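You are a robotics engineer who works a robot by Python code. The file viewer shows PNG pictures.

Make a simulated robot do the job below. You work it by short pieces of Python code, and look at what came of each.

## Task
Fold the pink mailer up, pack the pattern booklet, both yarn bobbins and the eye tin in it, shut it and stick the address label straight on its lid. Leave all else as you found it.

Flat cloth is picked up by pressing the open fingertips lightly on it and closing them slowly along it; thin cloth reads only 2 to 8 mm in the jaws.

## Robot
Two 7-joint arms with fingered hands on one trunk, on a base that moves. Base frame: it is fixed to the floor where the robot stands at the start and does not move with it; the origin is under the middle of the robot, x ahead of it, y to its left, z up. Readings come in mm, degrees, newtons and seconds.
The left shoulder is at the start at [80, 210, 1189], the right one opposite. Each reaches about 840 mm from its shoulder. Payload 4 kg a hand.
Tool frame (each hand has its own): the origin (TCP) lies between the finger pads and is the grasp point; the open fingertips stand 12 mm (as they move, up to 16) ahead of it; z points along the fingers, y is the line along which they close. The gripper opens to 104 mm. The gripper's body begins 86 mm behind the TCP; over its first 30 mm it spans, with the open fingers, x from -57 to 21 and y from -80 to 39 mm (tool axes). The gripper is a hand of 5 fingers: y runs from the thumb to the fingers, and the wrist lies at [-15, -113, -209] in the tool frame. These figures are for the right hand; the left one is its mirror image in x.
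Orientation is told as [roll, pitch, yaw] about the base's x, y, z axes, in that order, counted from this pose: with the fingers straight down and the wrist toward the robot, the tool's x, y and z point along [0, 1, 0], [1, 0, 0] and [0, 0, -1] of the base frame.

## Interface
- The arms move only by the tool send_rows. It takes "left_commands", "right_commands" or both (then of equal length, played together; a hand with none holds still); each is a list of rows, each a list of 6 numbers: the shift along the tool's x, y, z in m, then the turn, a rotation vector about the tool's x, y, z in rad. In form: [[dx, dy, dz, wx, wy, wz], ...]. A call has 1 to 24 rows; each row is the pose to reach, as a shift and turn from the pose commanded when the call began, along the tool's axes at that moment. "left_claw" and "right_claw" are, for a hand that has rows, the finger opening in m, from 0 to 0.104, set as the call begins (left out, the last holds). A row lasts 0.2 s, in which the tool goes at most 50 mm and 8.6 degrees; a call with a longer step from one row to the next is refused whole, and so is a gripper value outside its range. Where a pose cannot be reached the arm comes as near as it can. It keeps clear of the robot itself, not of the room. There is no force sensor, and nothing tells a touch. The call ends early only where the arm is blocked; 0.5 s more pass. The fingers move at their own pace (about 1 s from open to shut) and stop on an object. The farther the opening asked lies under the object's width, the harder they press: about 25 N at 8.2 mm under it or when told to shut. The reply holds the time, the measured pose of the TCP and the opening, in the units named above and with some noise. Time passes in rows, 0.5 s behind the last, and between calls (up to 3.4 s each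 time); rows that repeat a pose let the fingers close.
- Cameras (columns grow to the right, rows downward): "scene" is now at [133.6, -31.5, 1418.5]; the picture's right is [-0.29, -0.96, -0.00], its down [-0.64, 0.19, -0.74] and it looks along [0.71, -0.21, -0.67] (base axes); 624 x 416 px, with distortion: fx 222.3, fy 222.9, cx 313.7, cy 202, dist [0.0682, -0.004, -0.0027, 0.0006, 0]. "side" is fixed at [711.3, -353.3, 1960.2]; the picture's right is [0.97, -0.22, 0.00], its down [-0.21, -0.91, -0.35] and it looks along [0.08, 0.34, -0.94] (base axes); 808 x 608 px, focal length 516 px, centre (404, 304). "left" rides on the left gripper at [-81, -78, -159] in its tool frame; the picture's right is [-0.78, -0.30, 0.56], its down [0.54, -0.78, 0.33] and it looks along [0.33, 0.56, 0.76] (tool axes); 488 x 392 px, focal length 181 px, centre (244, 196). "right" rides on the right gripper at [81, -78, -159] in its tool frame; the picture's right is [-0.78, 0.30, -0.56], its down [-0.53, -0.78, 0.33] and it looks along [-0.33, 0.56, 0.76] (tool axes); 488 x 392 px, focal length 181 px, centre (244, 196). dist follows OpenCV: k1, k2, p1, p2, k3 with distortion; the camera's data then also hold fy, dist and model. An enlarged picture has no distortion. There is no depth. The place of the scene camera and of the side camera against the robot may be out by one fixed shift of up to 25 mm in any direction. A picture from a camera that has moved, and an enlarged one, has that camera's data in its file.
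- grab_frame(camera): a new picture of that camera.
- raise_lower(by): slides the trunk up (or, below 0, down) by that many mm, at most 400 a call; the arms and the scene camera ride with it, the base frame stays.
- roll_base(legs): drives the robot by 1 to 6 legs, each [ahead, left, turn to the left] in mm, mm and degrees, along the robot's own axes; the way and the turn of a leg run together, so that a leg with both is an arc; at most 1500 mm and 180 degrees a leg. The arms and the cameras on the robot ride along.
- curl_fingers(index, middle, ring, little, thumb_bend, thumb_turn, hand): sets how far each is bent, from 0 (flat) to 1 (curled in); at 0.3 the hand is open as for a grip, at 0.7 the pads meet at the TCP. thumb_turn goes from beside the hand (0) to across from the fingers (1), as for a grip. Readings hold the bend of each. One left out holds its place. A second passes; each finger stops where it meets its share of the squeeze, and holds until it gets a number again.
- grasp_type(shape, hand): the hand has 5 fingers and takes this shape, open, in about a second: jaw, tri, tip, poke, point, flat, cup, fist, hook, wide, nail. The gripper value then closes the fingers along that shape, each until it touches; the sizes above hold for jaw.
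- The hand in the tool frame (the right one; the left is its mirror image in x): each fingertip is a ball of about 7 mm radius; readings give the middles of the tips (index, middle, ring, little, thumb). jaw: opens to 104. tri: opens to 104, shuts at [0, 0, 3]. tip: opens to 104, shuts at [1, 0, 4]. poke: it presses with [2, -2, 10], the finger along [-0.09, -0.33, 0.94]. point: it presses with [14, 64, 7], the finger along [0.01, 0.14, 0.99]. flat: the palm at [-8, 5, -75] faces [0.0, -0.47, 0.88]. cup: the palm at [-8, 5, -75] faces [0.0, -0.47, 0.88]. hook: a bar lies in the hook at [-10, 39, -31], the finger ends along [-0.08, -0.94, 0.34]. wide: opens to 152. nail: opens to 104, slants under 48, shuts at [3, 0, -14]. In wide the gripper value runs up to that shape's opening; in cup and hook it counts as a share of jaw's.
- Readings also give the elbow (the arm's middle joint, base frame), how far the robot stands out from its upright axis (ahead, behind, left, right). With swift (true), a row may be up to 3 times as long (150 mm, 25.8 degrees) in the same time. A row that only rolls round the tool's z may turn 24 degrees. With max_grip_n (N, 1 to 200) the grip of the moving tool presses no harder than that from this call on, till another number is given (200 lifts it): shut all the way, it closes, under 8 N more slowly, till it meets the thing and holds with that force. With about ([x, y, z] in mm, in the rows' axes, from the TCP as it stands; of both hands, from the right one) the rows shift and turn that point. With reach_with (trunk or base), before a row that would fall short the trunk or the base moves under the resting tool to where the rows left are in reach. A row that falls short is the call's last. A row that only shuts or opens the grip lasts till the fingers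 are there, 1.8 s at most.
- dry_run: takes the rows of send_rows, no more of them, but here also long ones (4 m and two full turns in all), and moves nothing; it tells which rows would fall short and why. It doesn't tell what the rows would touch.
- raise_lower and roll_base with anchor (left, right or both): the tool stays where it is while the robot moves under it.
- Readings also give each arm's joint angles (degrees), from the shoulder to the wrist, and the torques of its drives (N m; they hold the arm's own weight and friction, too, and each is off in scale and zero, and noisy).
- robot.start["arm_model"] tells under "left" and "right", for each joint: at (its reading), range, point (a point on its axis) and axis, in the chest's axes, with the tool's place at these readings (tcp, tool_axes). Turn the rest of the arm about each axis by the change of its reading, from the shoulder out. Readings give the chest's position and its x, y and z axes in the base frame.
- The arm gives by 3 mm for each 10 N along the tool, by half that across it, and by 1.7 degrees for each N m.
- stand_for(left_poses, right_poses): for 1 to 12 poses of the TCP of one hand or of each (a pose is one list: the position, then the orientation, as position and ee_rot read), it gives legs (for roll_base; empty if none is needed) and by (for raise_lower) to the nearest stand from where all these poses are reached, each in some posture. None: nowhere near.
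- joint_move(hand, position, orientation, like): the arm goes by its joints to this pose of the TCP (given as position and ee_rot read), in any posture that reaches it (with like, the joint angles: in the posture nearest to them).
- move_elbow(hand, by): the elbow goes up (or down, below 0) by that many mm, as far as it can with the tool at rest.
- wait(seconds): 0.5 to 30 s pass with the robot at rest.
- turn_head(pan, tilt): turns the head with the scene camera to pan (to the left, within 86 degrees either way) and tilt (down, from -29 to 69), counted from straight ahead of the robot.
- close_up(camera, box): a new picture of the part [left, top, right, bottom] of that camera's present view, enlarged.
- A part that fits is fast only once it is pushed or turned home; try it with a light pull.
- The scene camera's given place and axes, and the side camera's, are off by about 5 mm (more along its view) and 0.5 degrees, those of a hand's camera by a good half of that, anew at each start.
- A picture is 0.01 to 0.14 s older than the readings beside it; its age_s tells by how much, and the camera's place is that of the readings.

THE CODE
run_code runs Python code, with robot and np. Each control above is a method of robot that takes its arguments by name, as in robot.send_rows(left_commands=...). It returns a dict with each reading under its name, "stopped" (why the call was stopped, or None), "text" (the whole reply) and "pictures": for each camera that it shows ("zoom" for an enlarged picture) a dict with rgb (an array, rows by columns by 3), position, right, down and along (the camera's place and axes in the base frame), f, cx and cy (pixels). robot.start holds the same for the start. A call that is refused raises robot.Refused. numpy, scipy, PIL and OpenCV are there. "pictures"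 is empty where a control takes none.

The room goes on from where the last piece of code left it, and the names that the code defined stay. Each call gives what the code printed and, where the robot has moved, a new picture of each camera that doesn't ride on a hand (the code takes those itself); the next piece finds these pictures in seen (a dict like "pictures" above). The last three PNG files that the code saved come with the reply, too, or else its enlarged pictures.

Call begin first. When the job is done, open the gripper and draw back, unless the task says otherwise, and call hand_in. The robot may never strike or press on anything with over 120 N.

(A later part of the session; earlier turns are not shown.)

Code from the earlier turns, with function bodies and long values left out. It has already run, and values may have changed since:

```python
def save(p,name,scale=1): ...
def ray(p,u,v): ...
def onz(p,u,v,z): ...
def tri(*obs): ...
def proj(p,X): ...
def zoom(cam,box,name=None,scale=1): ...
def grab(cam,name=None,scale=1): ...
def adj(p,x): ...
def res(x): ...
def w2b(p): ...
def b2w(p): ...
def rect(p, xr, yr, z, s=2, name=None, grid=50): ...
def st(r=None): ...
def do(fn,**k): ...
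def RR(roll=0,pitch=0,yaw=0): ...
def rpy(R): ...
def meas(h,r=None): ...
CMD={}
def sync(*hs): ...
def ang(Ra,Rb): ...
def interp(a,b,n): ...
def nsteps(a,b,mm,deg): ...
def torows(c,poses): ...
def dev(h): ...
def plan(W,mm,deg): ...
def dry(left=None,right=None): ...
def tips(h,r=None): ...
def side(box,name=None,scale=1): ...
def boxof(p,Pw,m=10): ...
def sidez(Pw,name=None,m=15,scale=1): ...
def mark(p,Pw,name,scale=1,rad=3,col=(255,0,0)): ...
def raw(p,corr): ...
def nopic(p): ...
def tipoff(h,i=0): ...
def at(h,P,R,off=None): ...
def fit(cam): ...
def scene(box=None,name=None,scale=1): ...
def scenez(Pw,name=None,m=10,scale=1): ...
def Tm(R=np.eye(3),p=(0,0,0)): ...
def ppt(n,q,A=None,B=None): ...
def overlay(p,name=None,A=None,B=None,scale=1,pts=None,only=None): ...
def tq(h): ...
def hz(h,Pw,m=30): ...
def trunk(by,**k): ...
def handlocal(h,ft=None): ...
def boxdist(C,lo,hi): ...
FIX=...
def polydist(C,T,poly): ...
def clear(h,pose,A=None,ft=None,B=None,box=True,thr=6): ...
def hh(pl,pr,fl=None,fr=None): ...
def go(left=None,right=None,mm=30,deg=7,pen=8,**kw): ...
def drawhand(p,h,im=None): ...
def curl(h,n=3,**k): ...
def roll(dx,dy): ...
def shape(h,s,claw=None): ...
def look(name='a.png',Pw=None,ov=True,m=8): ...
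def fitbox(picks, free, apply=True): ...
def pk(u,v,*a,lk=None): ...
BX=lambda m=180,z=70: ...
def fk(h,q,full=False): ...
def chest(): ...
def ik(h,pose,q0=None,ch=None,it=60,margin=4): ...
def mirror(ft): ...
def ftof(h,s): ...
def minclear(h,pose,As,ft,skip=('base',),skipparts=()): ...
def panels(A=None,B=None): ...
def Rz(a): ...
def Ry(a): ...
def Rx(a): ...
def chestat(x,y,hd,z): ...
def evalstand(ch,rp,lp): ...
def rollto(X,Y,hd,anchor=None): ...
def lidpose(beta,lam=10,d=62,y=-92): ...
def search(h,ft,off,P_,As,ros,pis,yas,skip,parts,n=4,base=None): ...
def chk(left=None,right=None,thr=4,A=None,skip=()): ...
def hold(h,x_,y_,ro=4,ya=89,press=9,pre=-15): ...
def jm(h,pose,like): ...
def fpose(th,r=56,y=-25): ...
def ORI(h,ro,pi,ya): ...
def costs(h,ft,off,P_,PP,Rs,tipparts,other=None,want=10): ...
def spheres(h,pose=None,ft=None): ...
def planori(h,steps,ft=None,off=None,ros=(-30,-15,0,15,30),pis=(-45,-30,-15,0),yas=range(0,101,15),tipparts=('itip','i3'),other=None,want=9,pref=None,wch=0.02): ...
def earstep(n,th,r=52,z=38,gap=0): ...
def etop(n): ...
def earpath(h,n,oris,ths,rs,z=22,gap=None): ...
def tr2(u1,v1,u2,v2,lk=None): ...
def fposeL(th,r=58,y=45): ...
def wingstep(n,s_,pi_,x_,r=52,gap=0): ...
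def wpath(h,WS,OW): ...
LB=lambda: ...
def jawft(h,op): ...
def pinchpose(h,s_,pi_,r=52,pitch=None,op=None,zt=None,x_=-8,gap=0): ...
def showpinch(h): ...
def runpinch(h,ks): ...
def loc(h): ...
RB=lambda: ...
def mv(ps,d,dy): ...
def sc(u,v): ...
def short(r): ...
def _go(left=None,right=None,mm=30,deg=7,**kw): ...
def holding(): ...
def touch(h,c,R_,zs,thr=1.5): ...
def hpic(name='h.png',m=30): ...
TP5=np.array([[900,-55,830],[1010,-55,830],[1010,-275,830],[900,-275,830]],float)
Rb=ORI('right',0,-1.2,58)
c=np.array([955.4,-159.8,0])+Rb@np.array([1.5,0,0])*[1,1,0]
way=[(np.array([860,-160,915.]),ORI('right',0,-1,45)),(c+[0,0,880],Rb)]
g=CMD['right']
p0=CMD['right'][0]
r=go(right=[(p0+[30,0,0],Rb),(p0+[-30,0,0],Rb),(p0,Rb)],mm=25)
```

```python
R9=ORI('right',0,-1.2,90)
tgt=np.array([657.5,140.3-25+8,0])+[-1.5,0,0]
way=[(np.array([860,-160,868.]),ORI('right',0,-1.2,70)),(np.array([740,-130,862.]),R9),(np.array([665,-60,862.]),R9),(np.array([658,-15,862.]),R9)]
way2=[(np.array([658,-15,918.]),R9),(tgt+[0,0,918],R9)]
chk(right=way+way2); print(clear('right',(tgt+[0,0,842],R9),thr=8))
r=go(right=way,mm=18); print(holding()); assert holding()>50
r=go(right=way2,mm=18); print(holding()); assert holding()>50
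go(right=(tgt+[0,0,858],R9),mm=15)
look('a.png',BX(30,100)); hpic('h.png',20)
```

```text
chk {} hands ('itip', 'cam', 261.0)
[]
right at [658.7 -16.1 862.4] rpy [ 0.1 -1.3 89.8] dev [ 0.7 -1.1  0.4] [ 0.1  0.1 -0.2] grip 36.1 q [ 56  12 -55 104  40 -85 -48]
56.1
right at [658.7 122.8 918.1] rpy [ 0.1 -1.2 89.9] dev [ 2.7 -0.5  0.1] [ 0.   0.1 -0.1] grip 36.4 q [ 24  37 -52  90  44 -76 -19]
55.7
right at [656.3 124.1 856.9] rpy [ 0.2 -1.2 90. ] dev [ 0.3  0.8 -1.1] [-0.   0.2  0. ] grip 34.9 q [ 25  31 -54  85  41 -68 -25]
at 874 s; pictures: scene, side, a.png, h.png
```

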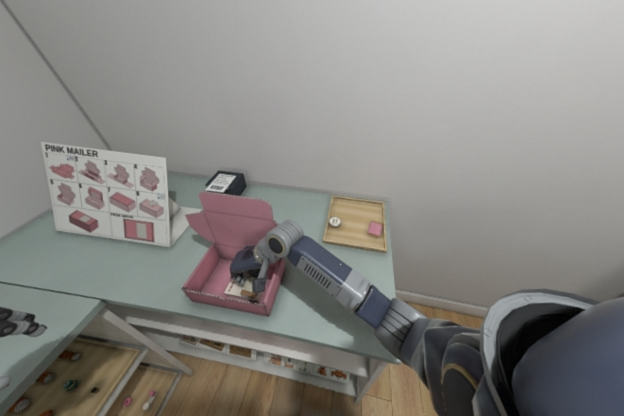

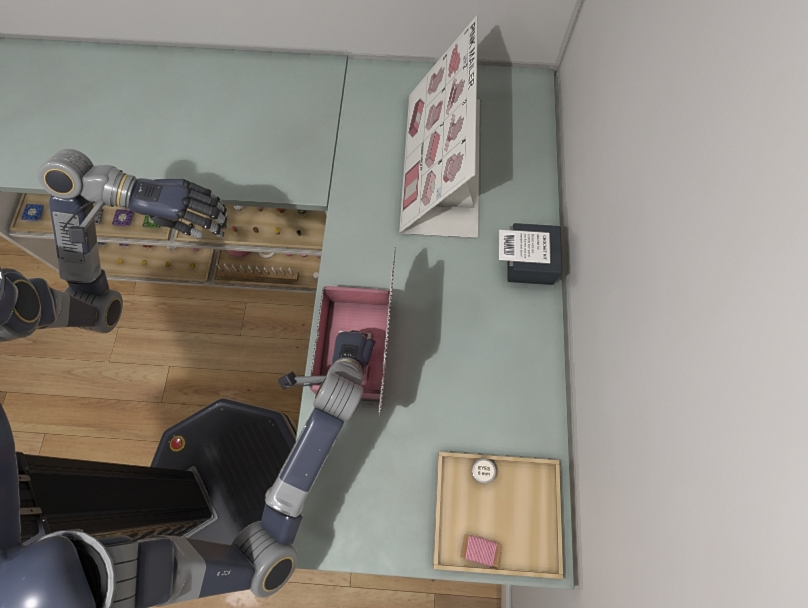

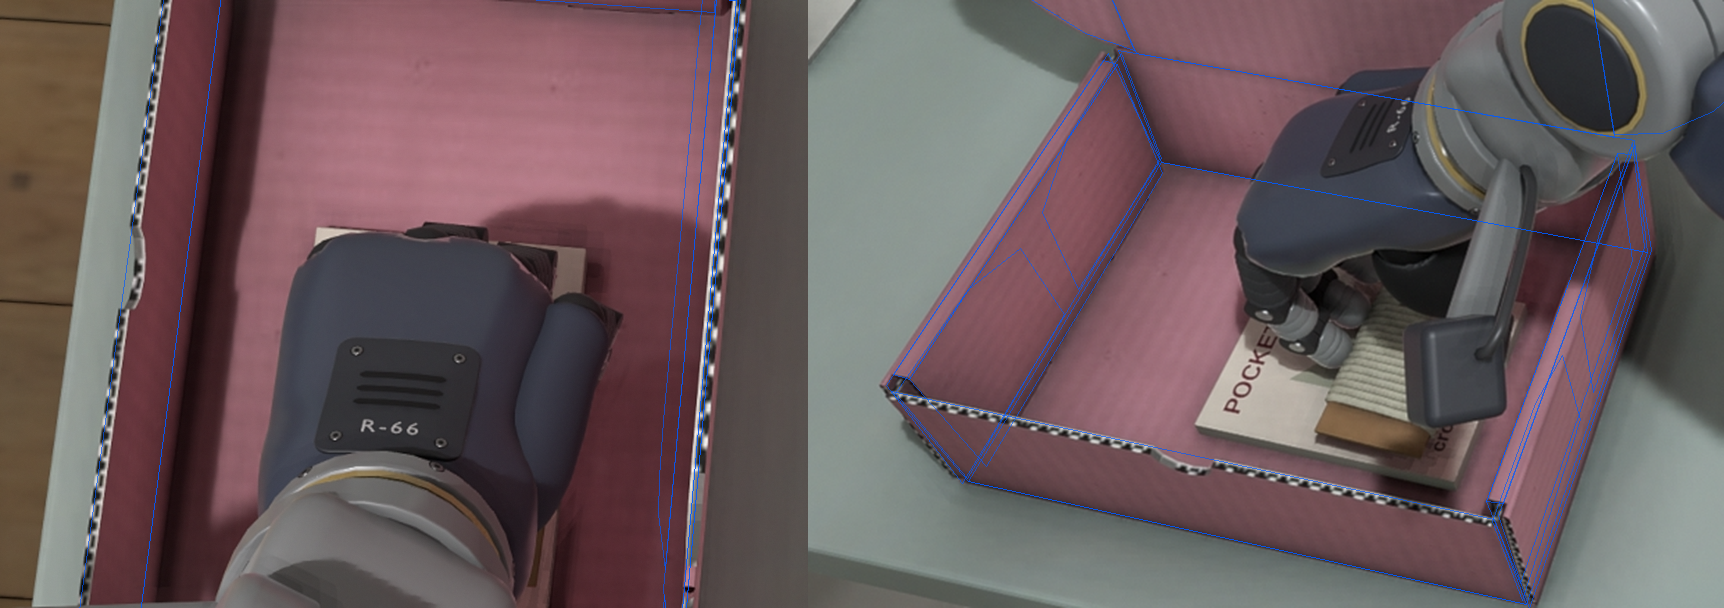

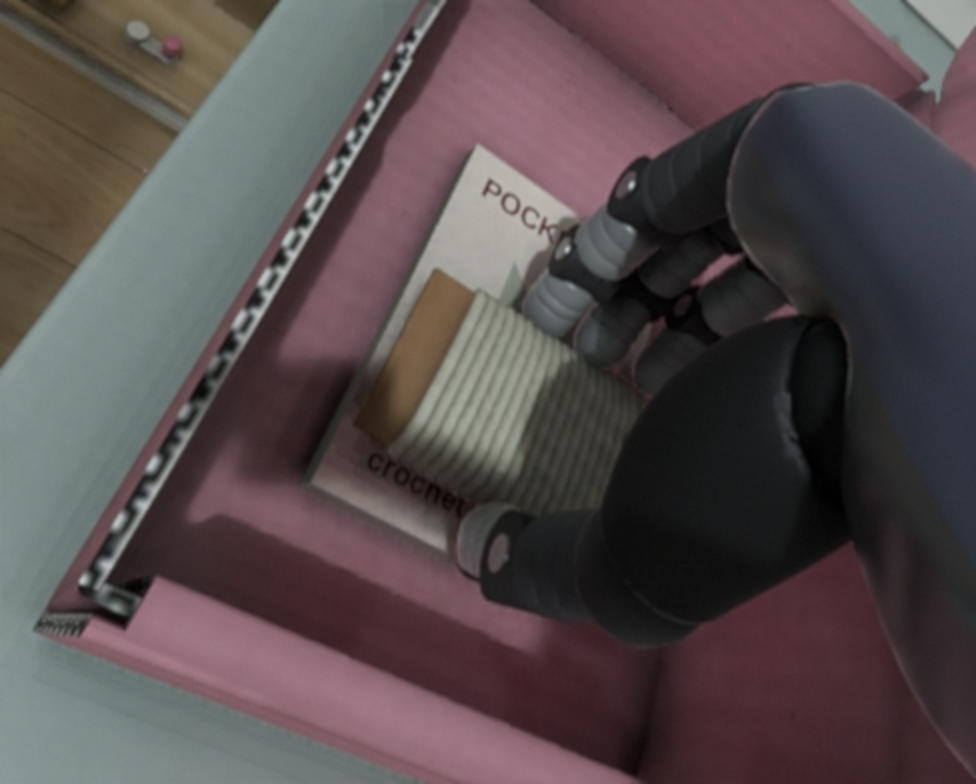

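```python
tgt[1]-=2
z=touch('right',tgt,R9,(849,846,844),1.0)
r=go(right=[(tgt+[0,0,z+1.5],R9)]*4,right_claw=0.058,pen=12)
go(right=[(tgt+[0,0,920],R9),(np.array([658,-15,920.]),R9),(np.array([690,-90,920.]),R9),(np.array([800,-170,910.]),ORI('right',0,-1,45))],mm=25,pen=12)
look('a.png',BX(30,100))
a=sidez(TP5,'b.png',8)
```

```text
849 [ 0.6  0.9 -0.9] [-0.   0.2  0.1] [[650.9, 141.9, 843.5], [667.9, 142.5, 844.8], [656.5, 86.3, 844.1]]
846 [ 1.7  0.9 -0.6] [-0.   0.2  0. ] [[652.1, 141.9, 840.8], [669.1, 142.5, 842.1], [657.6, 86.3, 841.4]]
844 [ 0.8 -0.2 -1. ] [-0.   0.2  0. ] [[651.2, 140.8, 838.4], [668.2, 141.4, 839.7], [656.7, 85.2, 839.0]]
right at [657.7 121.2 845.1] rpy [ 0.2 -1.2 90. ] dev [ 1.7 -0.1 -0.4] [-0.   0.2  0. ] grip 57.9 q [ 26  30 -54  83  41 -66 -27]
right at [ 799.1 -169.8  911. ] rpy [ 0.2 -1.3 45.1] dev [-0.9  0.2  1. ] [ 0.4 -0.1  0.1] grip 57.9 q [ 68  20 -41 105  33 -85 -27]
at 881 s; pictures: scene, side, a.png, b.png
```

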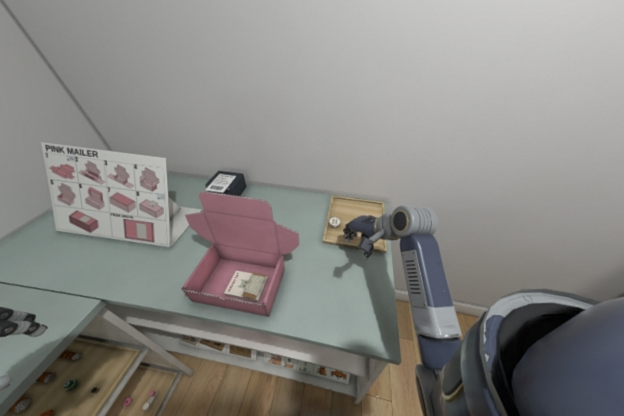

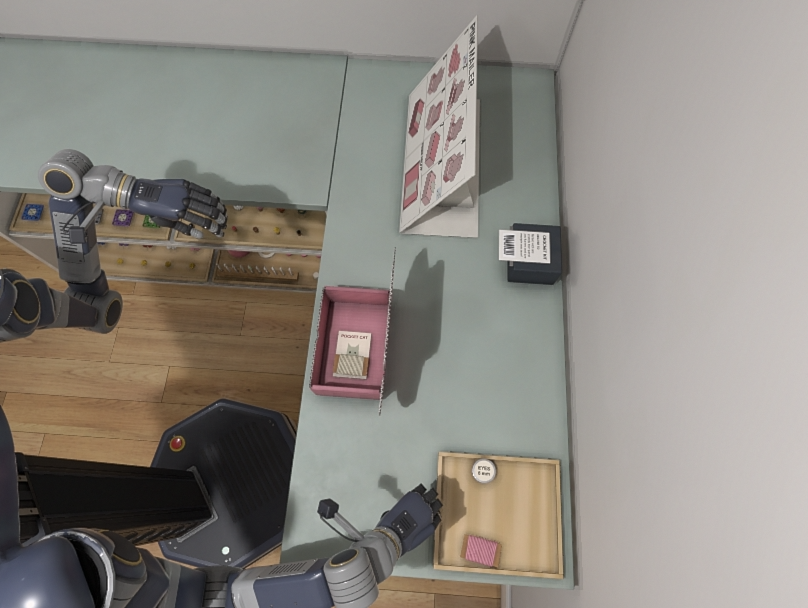

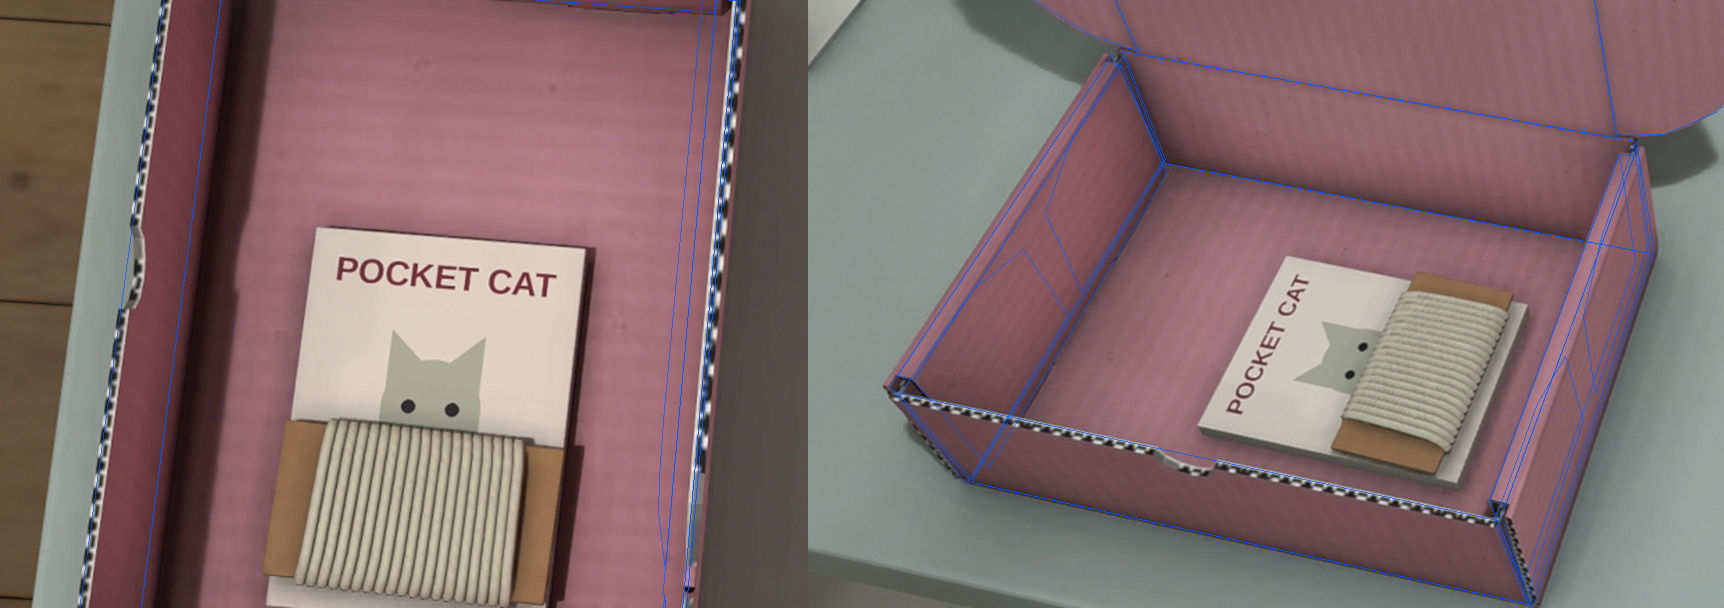

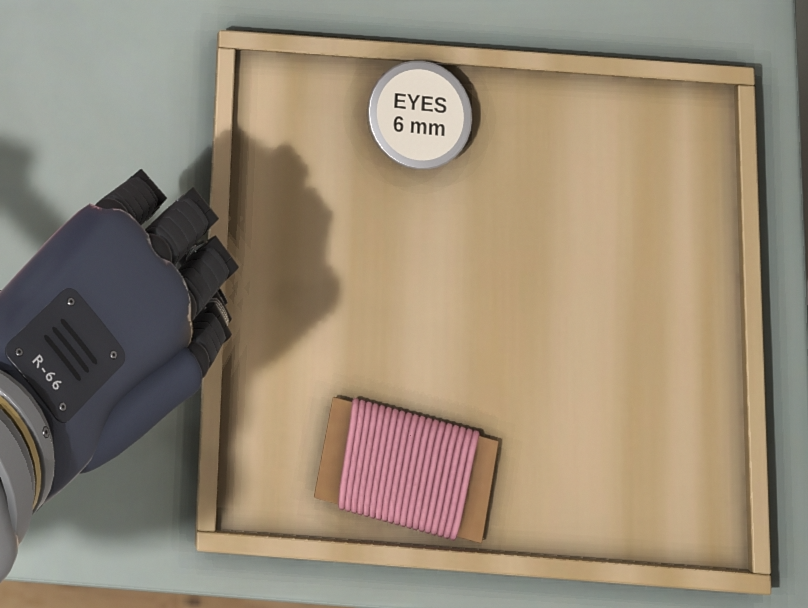

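```python
Rb=ORI('right',-4,-0.7,-9.6); c=np.array([955.2,-235.5,0])+Rb@np.array([11,0,0])*[1,1,0]
way=[(np.array([900,-215,900.]),ORI('right',-2,-1,5)),(c+[0,0,875],Rb)]
chk(right=way); go(right=way,mm=25,right_claw=0.09)
go(right=(c+[0,0,852],Rb),mm=10); print(np.round(tips('right'),1))
for k in('rimL','rimR','rimB'): FIX[k]=(FIX[k][0],FIX[k][1][:2]+(835,))
z=touch('right',c,Rb,(843,840,838),1.2)
hpic('h.png',10)
g=CMD['right']
r=go(right=[g]*7,right_claw=0.05,max_grip_n=5,pen=12); print(np.round(tips('right')[[0,1,2,4]],1))
hpic('h2.png',10)
```

```text
chk {} hands ('itip', 'cam', 496.4)
right at [ 959.6 -225.4  875.4] rpy [-4.1 -0.6 -9.6] dev [ 2.6 -0.7  0.4] [-0.1  0.1 -0. ] grip 89.1 q [ 48  38 -36  73  -1 -73  31]
right at [ 957.4 -224.7  850.7] rpy [-3.9 -0.8 -9.7] dev [ 0.4 -0.  -1.3] [ 0.1 -0.1 -0.1] grip 89.1 q [ 48  36 -36  70  -3 -69  32]
[[1010.1 -227.5  847.4]
 [1007.5 -244.3  848.3]
 [1004.8 -261.   852.6]
 [ 998.4 -274.   868.7]
 [ 905.4 -215.8  847.2]]
843 [-0.2  0.4 -0.5] [ 0.1 -0.1 -0.1] [[1009.5, -227.0, 839.2], [1006.9, -243.9, 840.1], [904.9, -215.3, 839.0]]
840 [ 0.6  1.7 -0.9] [-0.  -0.1 -0.1] [[1010.3, -225.7, 835.8], [1007.7, -242.6, 836.7], [905.6, -214.1, 835.6]]
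Traceback (most recent call last):
  File "code144", line 6, in <module>
    z=touch('right',c,Rb,(843,840,838),1.2)
  File "code135", line 9, in touch
    go(**{h:(c+[0,0,z],R_)},mm=5,quiet=True,pen=12); d=dev(h)
    ~~^^^^^^^^^^^^^^^^^^^^^^^^^^^^^^^^^^^^^^^^^^^^^
  File "code25", line 52, in go
    if bad and not (k<2 and len(out[h])>2): raise RuntimeError(f'precheck {h} row {k} {ps[0]} {bad}')
                                            ^^^^^^^^^^^^^^^^^^^^^^^^^^^^^^^^^^^^^^^^^^^^^^^^^^^^^^^^^
RuntimeError: precheck right row 0 [ 957.04 -224.68  838.  ] [('rimR', 'rtip', -0.6)]
at 886 s; pictures: scene, side
```

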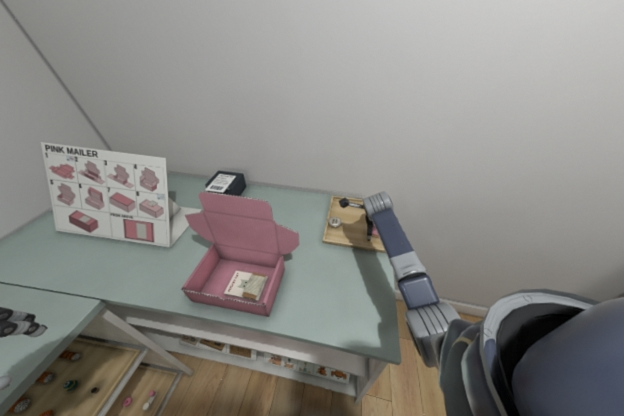

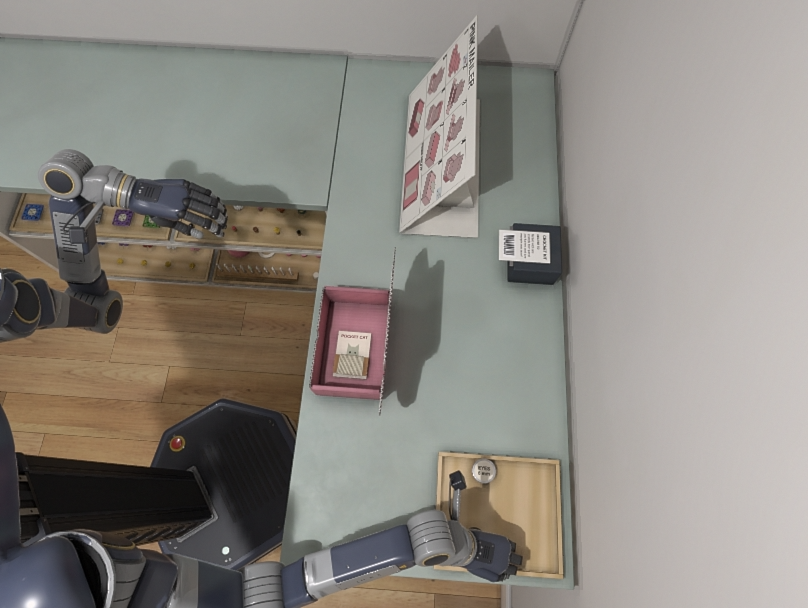

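```python
g=CMD['right']
r=go(right=[g]*7,right_claw=0.06,max_grip_n=5,pen=12); print(np.round(tips('right')[[0,1,2,4]],1))
hpic('h.png',10)
r=go(right=[(g[0]+[0,15,1],g[1]),(g[0]+[0,50,1],g[1])],mm=6,pen=12); print(np.round(tips('right')[[0,1,2,4]],1))
r=go(right=[CMD['right']]*4,right_claw=0.09,pen=12)
go(right=[(CMD['right'][0]+[0,0,40],g[1]),(np.array([830,-170,915.]),ORI('right',0,-1,50))],mm=20,pen=12,right_claw=0.09)
a=sidez(TP5,'b.png',8)
```

```text
right at [ 957.5 -225.1  839.1] rpy [-3.9 -0.8 -9.7] dev [ 0.5 -0.4 -0.9] [ 0.1 -0.1 -0.1] grip 70.2 q [ 48  35 -36  69  -3 -68  33]
[[ 999.4 -227.2  834.9]
 [ 996.7 -243.7  836.9]
 [ 989.5 -257.6  840.1]
 [ 912.7 -217.5  835.3]]
right at [ 957.  -173.2  841.8] rpy [-3.9 -0.8 -9.7] dev [0.  1.5 0.8] [ 0.1 -0.1 -0.1] grip 71.6 q [ 41  37 -36  66  -5 -69  40]
[[ 998.9 -175.2  837.6]
 [ 995.8 -191.   839.9]
 [ 986.7 -205.6  842.5]
 [ 913.5 -167.1  838.3]]
right at [ 958.6 -174.2  840.5] rpy [-3.9 -0.8 -9.7] dev [ 1.6  0.4 -0.5] [ 0.1 -0.1 -0.1] grip 90.5 q [ 41  37 -36  66  -5 -69  40]
right at [ 831.  -168.2  914. ] rpy [ 0.2 -1.  49.9] dev [ 1.   1.8 -1. ] [ 0.1  0.2 -0.1] grip 90.5 q [ 66  27 -40  97  40 -84 -30]
at 895 s; pictures: scene, side, h.png, b.png
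```

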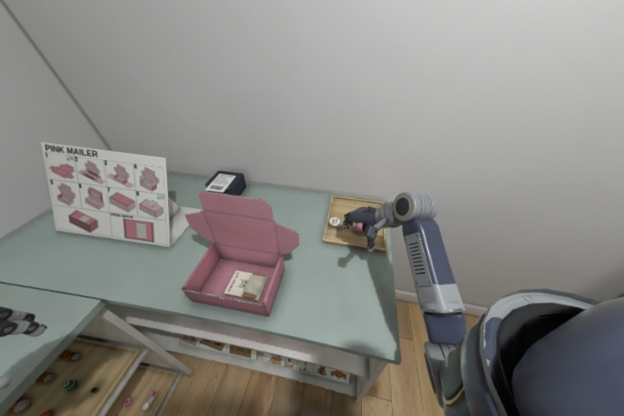

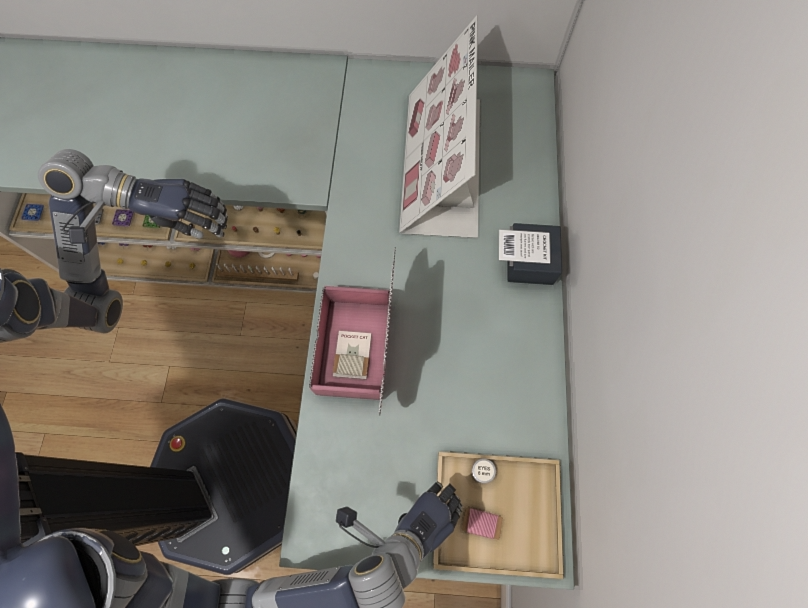

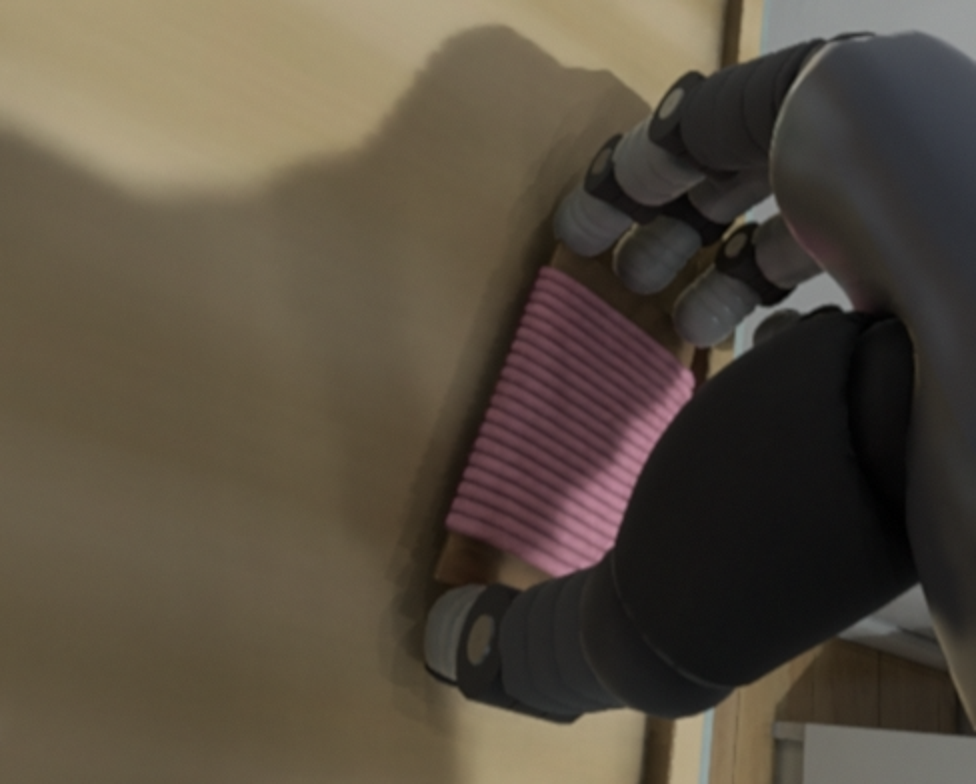

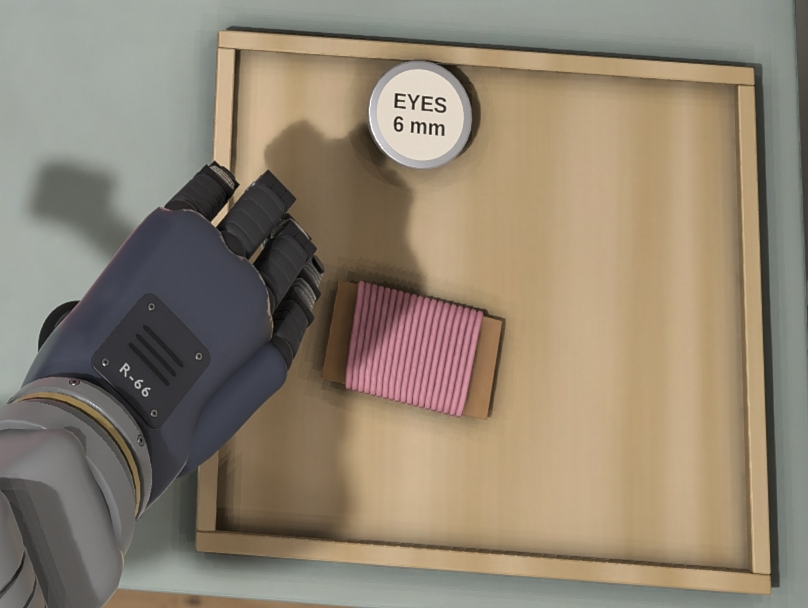

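```python
Q=np.array([b2w(onz(a,*uv,834)) for uv in((338,281),(504,319),(489,418),(323,381))]);c=Q.mean(0);d=Q[1]+Q[2]-Q[0]-Q[3];yw=np.degrees(np.arctan2(d[1],d[0]));print(c,yw)
Rb=ORI('right',-2,-1.2,90+yw); c[2]=0; c=c+Rb@np.array([1.5,0,0])*[1,1,0]
go(right=[(c+[-10,0,885],Rb)],mm=25,right_claw=0.058)
go(right=(c+[0,0,852],Rb),mm=10); print(np.round(tips('right'),1))
z=touch('right',c,Rb,(844,841,839.5),1.0)
g=CMD['right']
r=go(right=[g]*7,right_claw=0.0,max_grip_n=8,pen=12); print(np.round(tips('right')[[0,1,2,4]],1))
r=go(right=[g]*2,pen=12)
r=go(right=(g[0]+[0,0,22],Rb),mm=4,pen=12); print(r['right_fingertips'])
p0=CMD['right'][0]
r=go(right=[(p0+[20,0,0],Rb),(p0+[-30,0,0],Rb),(p0,Rb)],mm=25); print(r['right_fingertips'])
hpic('h.png',10)
```

```text
[ 956.12 -186.82  834.  ] -7.69864791358411
right at [ 944.3 -184.6  883.1] rpy [-1.6 -1.3 82.3] dev [-0.3  2.  -1.9] [0.2 0.4 0. ] grip 57.9 q [ 52  55 -36  44  65 -82 -77]
right at [ 954.8 -186.9  853. ] rpy [-1.7 -1.2 82.1] dev [ 0.1 -0.3  1. ] [ 0.   0.3 -0.2] grip 58.2 q [ 50  56 -35  35  66 -78 -83]
[[ 954.  -150.5  849.8]
 [ 971.1 -152.1  850.3]
 [ 987.3 -153.3  854.5]
 [1002.2 -155.8  867.7]
 [ 949.7 -222.5  849.2]]
844 [-1.7 -0.7 -1.2] [ 0.   0.3 -0.2] [[952.1, -150.9, 839.6], [969.2, -152.4, 840.1], [947.8, -222.9, 839.0]]
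841 [0.6 0.1 0. ] [ 0.   0.3 -0.2] [[954.5, -150.1, 837.8], [971.6, -151.7, 838.3], [950.2, -222.1, 837.2]]
839.5 [0.1 0.2 1.1] [-0.1  0.3 -0.2] [[953.9, -150.0, 837.3], [971.1, -151.6, 837.8], [949.7, -222.0, 836.9]]
right at [ 954.9 -186.3  840.5] rpy [-1.7 -1.1 82.1] dev [0.2 0.4 1. ] [-0.1  0.3 -0.2] grip 37.2 q [ 49  56 -34  33  66 -76 -84]
[[ 952.6 -161.9  836.6]
 [ 969.1 -165.8  837.4]
 [ 985.  -167.2  840.9]
 [ 951.  -218.8  836.8]]
right at [ 954.9 -186.2  840.5] rpy [-1.6 -1.1 82. ] dev [0.2 0.5 1. ] [-0.   0.4 -0.3] grip 37.1 q [ 49  56 -34  33  66 -76 -84]
right at [ 953.3 -187.5  860.6] rpy [-1.8 -1.2 82.1] dev [-1.4 -0.9 -0.9] [ 0.   0.2 -0.2] grip 37.1 q [ 50  56 -34  37  65 -79 -82]
[[5.7, 23.7, 4.2], [-11.5, 23.6, 3.5], [-27.2, 23.0, 0.8], [-43.5, 20.1, -13.1], [-0.4, -33.9, 2.6]]
right at [ 955.4 -186.4  862.2] rpy [-1.8 -1.2 82.3] dev [0.7 0.2 0.7] [0.  0.2 0. ] grip 36.2 q [ 50  56 -36  37  66 -79 -81]
[[5.7, 23.7, 4.2], [-11.5, 23.6, 3.5], [-27.3, 23.7, 0.1], [-43.5, 20.1, -13.1], [0.3, -31.8, 3.3]]
at 906 s; pictures: scene, side, h.png
```

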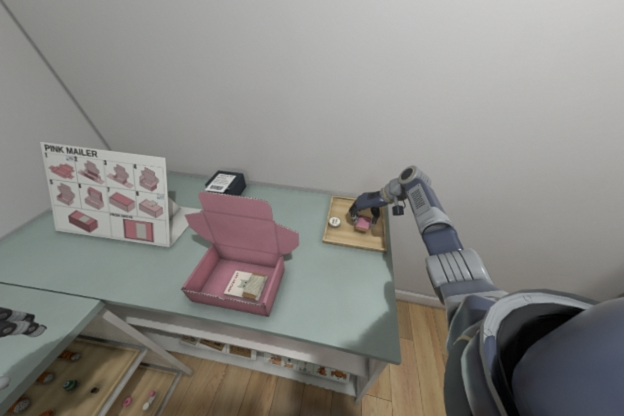

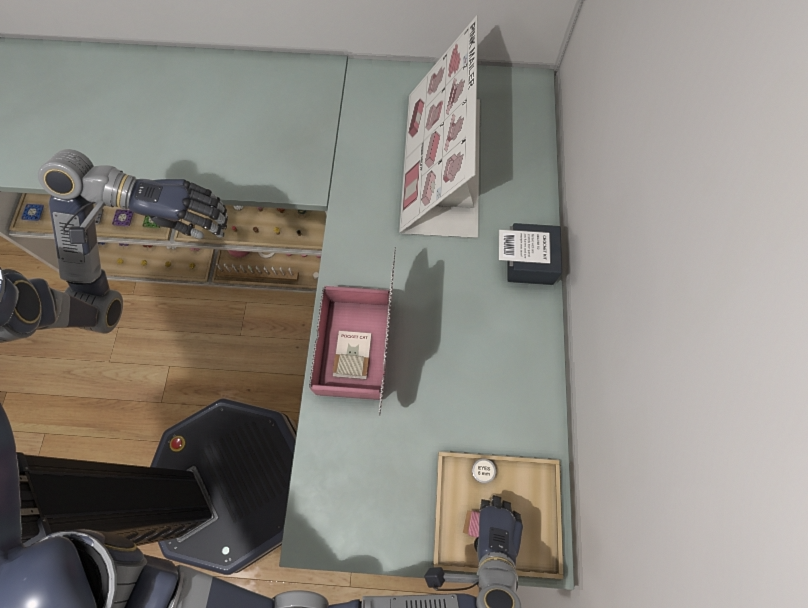

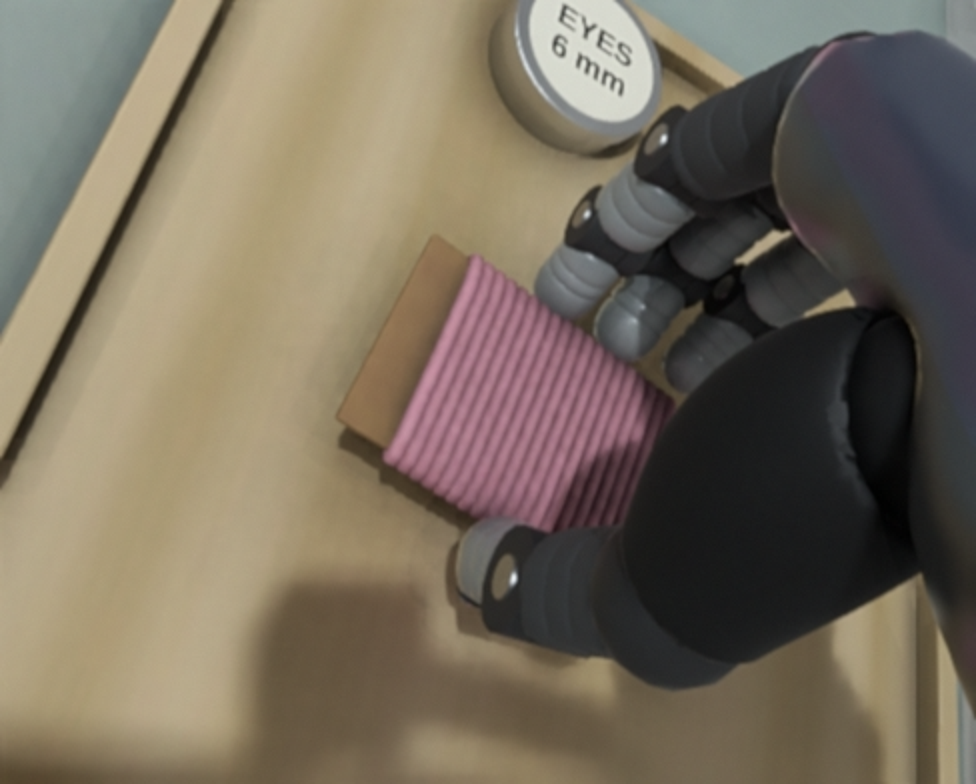

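```python
R9=ORI('right',-2,-1.2,90)
tgt=np.array([655.5,179,0])
way=[(np.array([860,-170,868.]),R9),(np.array([740,-130,862.]),R9),(np.array([665,-60,862.]),R9),(np.array([658,-15,862.]),R9)]
way2=[(np.array([658,-15,918.]),R9),(tgt+[0,0,918],R9)]
chk(right=way+way2); print(clear('right',(tgt+[0,0,842],R9),thr=8))
r=go(right=way,mm=18); print(holding()); assert holding()>50
r=go(right=way2,mm=18); print(holding()); assert holding()>50
go(right=(tgt+[0,0,858],R9),mm=15)
z=touch('right',tgt,R9,(848,844.5),1.0)
hpic('h.png',20)
r=go(right=[(tgt+[0,0,z+1],R9)]*4,right_claw=0.054,pen=12)
go(right=[(tgt+[0,0,920],R9),(np.array([658,-15,920.]),R9),(np.array([690,-90,920.]),R9),(np.array([800,-170,910.]),ORI('right',0,-1,45))],mm=25,pen=12)
look('a.png',BX(60,60))
```

```text
chk {} hands ('itip', 'cam', 211.6)
[]
right at [656.5 -13.  862.1] rpy [-1.8 -1.  89.7] dev [-1.5  2.   0.1] [-0.2  0.2 -0.3] grip 37.3 q [ 58  11 -58 105  37 -84 -48]
55.5
right at [656.3 181.2 916.6] rpy [-1.8 -1.  89.7] dev [ 0.8  2.2 -1.4] [-0.2  0.2 -0.3] grip 37.0 q [ 14  44 -52  80  42 -70 -14]
55.7
right at [656.7 179.5 855.1] rpy [-1.7 -1.  89.7] dev [ 1.2  0.5 -2.9] [-0.2  0.3 -0.3] grip 38.0 q [ 15  39 -54  75  41 -62 -19]
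848 [ 2.2  1.2 -1.1] [-0.2  0.3 -0.3] [[652.8, 204.6, 842.6], [667.8, 203.0, 843.0], [657.6, 146.9, 843.9]]
844.5 [ 1.9  0.1 -0.6] [-0.2  0.3 -0.3] [[652.6, 203.6, 839.6], [667.6, 202.0, 840.0], [658.4, 145.9, 841.1]]
right at [657.1 181.2 844.9] rpy [-1.8 -1.  89.7] dev [ 1.6  2.2 -0.6] [-0.2  0.2 -0.3] grip 54.1 q [ 14  38 -54  73  41 -60 -19]
right at [ 801.2 -170.2  909.7] rpy [ 0.3 -1.  44.8] dev [ 1.2 -0.2 -0.3] [ 0.2  0.2 -0.2] grip 54.1 q [ 69  20 -42 105  33 -85 -26]
at 925 s; pictures: scene, side, h.png, a.png
```

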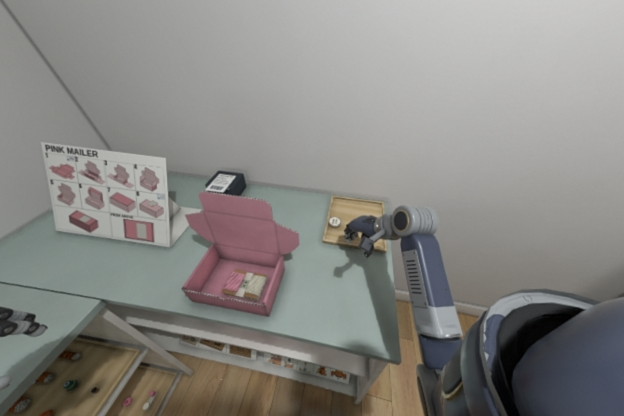

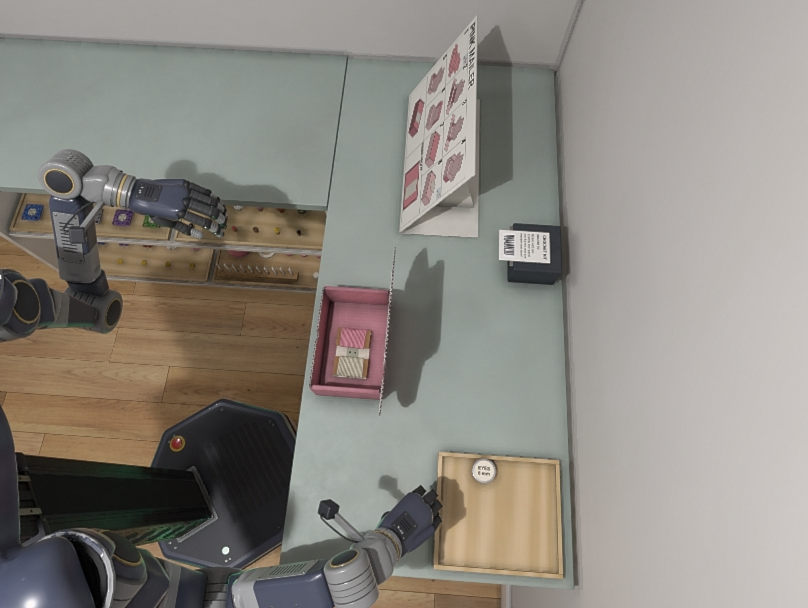

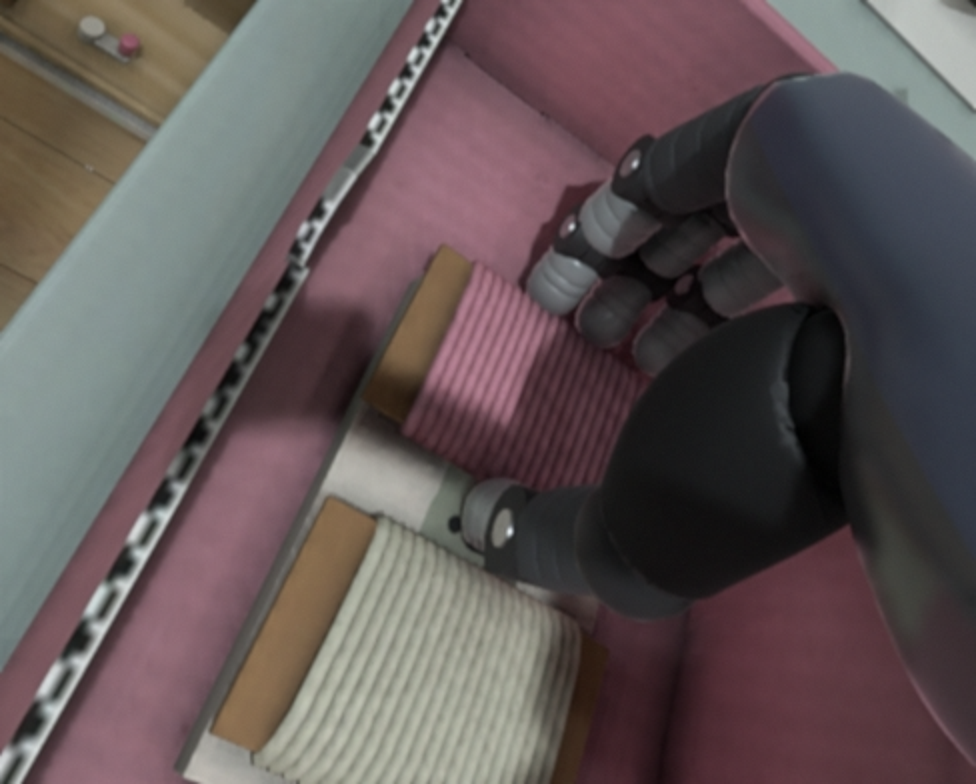

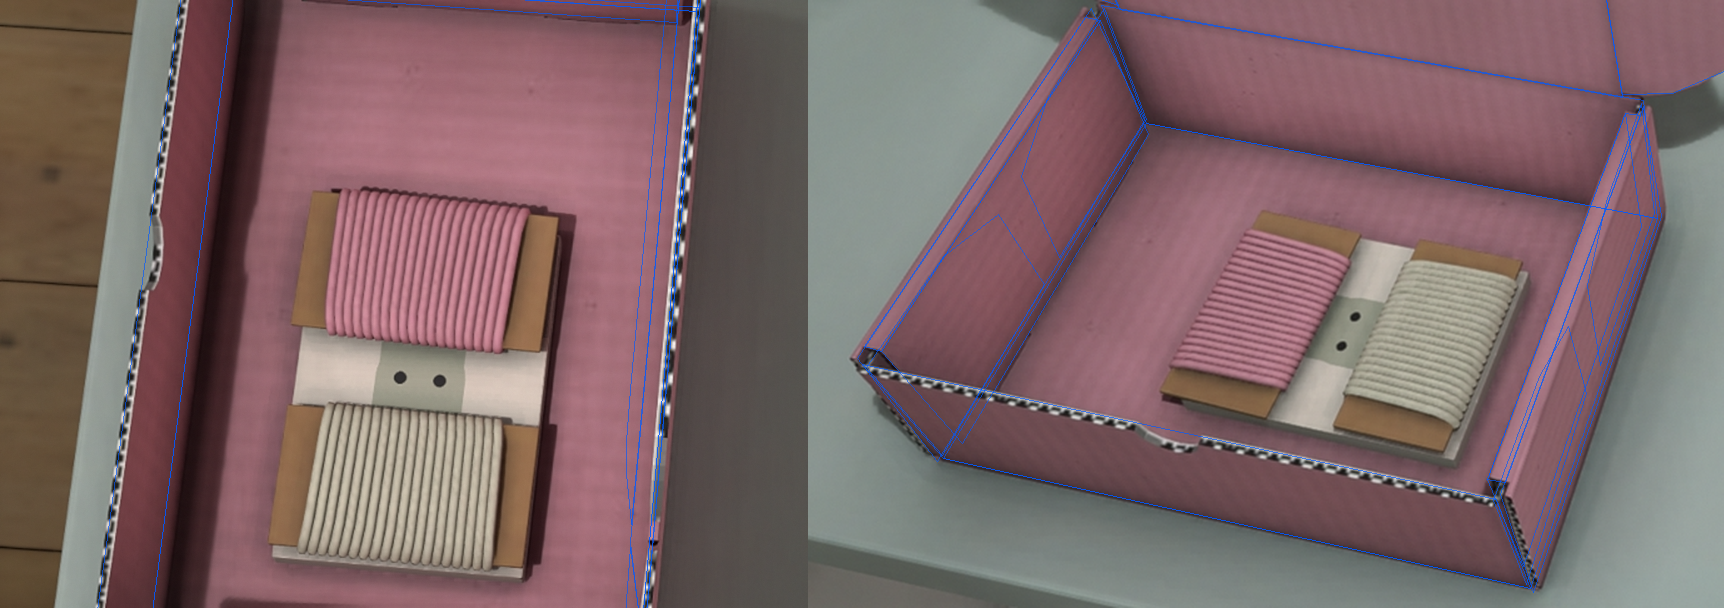

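```python
Rb=ORI('right',0,-1.2,0); c=np.array([955.8,-86+2.5,0])
Rt=ORI('right',0,-1.2,15); tgt=np.array([676,226.,0])
for z in (835,918): print(ik('right',(tgt+[0,0,z],Rt),[10,40,-30,60,55,-85,-70],it=150)[:2],clear('right',(tgt+[0,0,z],Rt),ft=jawft('right',56),thr=9))
go(right=[(np.array([900,-110,905.]),ORI('right',0,-1,15)),(c+[0,0,880],Rb)],mm=25,right_claw=0.06)
go(right=(c+[0,0,858],Rb),mm=10); print(np.round(tips('right'),1))
z=touch('right',c,Rb,(848,843,841),1.0)
g=CMD['right']
r=go(right=[g]*7,right_claw=0.0,max_grip_n=8,pen=12); print(np.round(tips('right')[[0,1,2,4]],1))
r=go(right=[g]*2,pen=12)
r=go(right=[(g[0]+[0,-4,3],Rb),(g[0]+[0,-25,20],Rb)],mm=4,pen=12); print(r['right_fingertips'])
p0=CMD['right'][0]
r=go(right=[(p0+[20,0,0],Rb),(p0+[-30,0,0],Rb),(p0,Rb)],mm=25); print(r['right_fingertips'])
hpic('h.png',10)
```

```text
(array([-25.44,  41.7 , -21.37,  53.11, -20.57, -76.24,  66.97]), np.float64(0.02720147201404281)) [('table', 'ttip', 4.8), ('base', 'ttip', 1.9), ('B', 'ltip', 3.4)]
(array([-23.39,  46.45, -23.33,  62.52, -16.89, -88.38,  61.52]), np.float64(0.21030194716775874)) [('L', 'ltip', 6.9)]
right at [955.6 -85.1 879.4] rpy [ 0.2 -1.3 -0.3] dev [-0.2 -1.6 -0.6] [ 0.2 -0.1 -0.3] grip 61.2 q [ 35  43 -40  66   3 -70  40]
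right at [955.8 -84.2 857.1] rpy [ 0.2 -1.2 -0.2] dev [-0.  -0.7 -0.9] [ 0.2 -0.  -0.2] grip 61.2 q [ 35  42 -40  64   2 -67  40]
[[ 992.4  -78.1  853.3]
 [ 992.6  -95.3  854. ]
 [ 992.8 -111.6  857.6]
 [ 994.8 -126.7  869.8]
 [ 917.5  -84.5  853.5]]
848 [ 0.  -1.6 -1.5] [ 0.2 -0.  -0.2] [[992.4, -79.0, 842.7], [992.7, -96.2, 843.4], [917.5, -85.3, 842.9]]
843 [ 0.1  0.8 -0.8] [ 0.2 -0.  -0.2] [[992.5, -76.7, 838.4], [992.7, -93.9, 839.1], [917.5, -83.0, 838.6]]
841 [-0.1 -0.8 -0.2] [ 0.2 -0.  -0.2] [[992.3, -78.2, 837.0], [992.5, -95.4, 837.7], [917.4, -84.5, 837.2]]
right at [954.9 -83.1 841.9] rpy [ 0.2 -1.1 -0.2] dev [-0.9  0.4  0.9] [ 0.2  0.1 -0.2] grip 38.6 q [ 34  41 -40  62   1 -64  41]
[[ 980.2  -77.5  837.9]
 [ 980.7  -94.4  837.9]
 [ 974.9 -110.2  842.4]
 [ 924.4  -83.1  838.8]]
right at [955.  -83.2 841.9] rpy [ 0.2 -1.1 -0.2] dev [-0.8  0.3  0.9] [ 0.2  0.1 -0.2] grip 38.6 q [ 34  41 -40  62   1 -64  41]
right at [ 955.  -109.3  859.7] rpy [ 0.2 -1.2 -0.3] dev [-0.8 -0.8 -1.3] [ 0.2 -0.  -0.3] grip 39.3 q [ 38  40 -39  67   2 -67  37]
[[5.7, 25.2, 4.5], [-11.2, 25.7, 4.5], [-27.0, 20.1, -0.2], [-41.3, 21.6, -11.3], [-0.7, -31.1, 3.4]]
right at [ 954.8 -108.5  858.9] rpy [ 0.1 -1.  -0.1] dev [-1.   0.  -2.1] [ 0.1  0.2 -0.1] grip 39.8 q [ 38  40 -40  67   3 -67  37]
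[[5.7, 25.2, 4.5], [-11.2, 25.7, 4.5], [-27.0, 18.8, -0.1], [-41.3, 21.6, -11.3], [-0.2, -31.4, 2.8]]
at 937 s; pictures: scene, side, h.png
```

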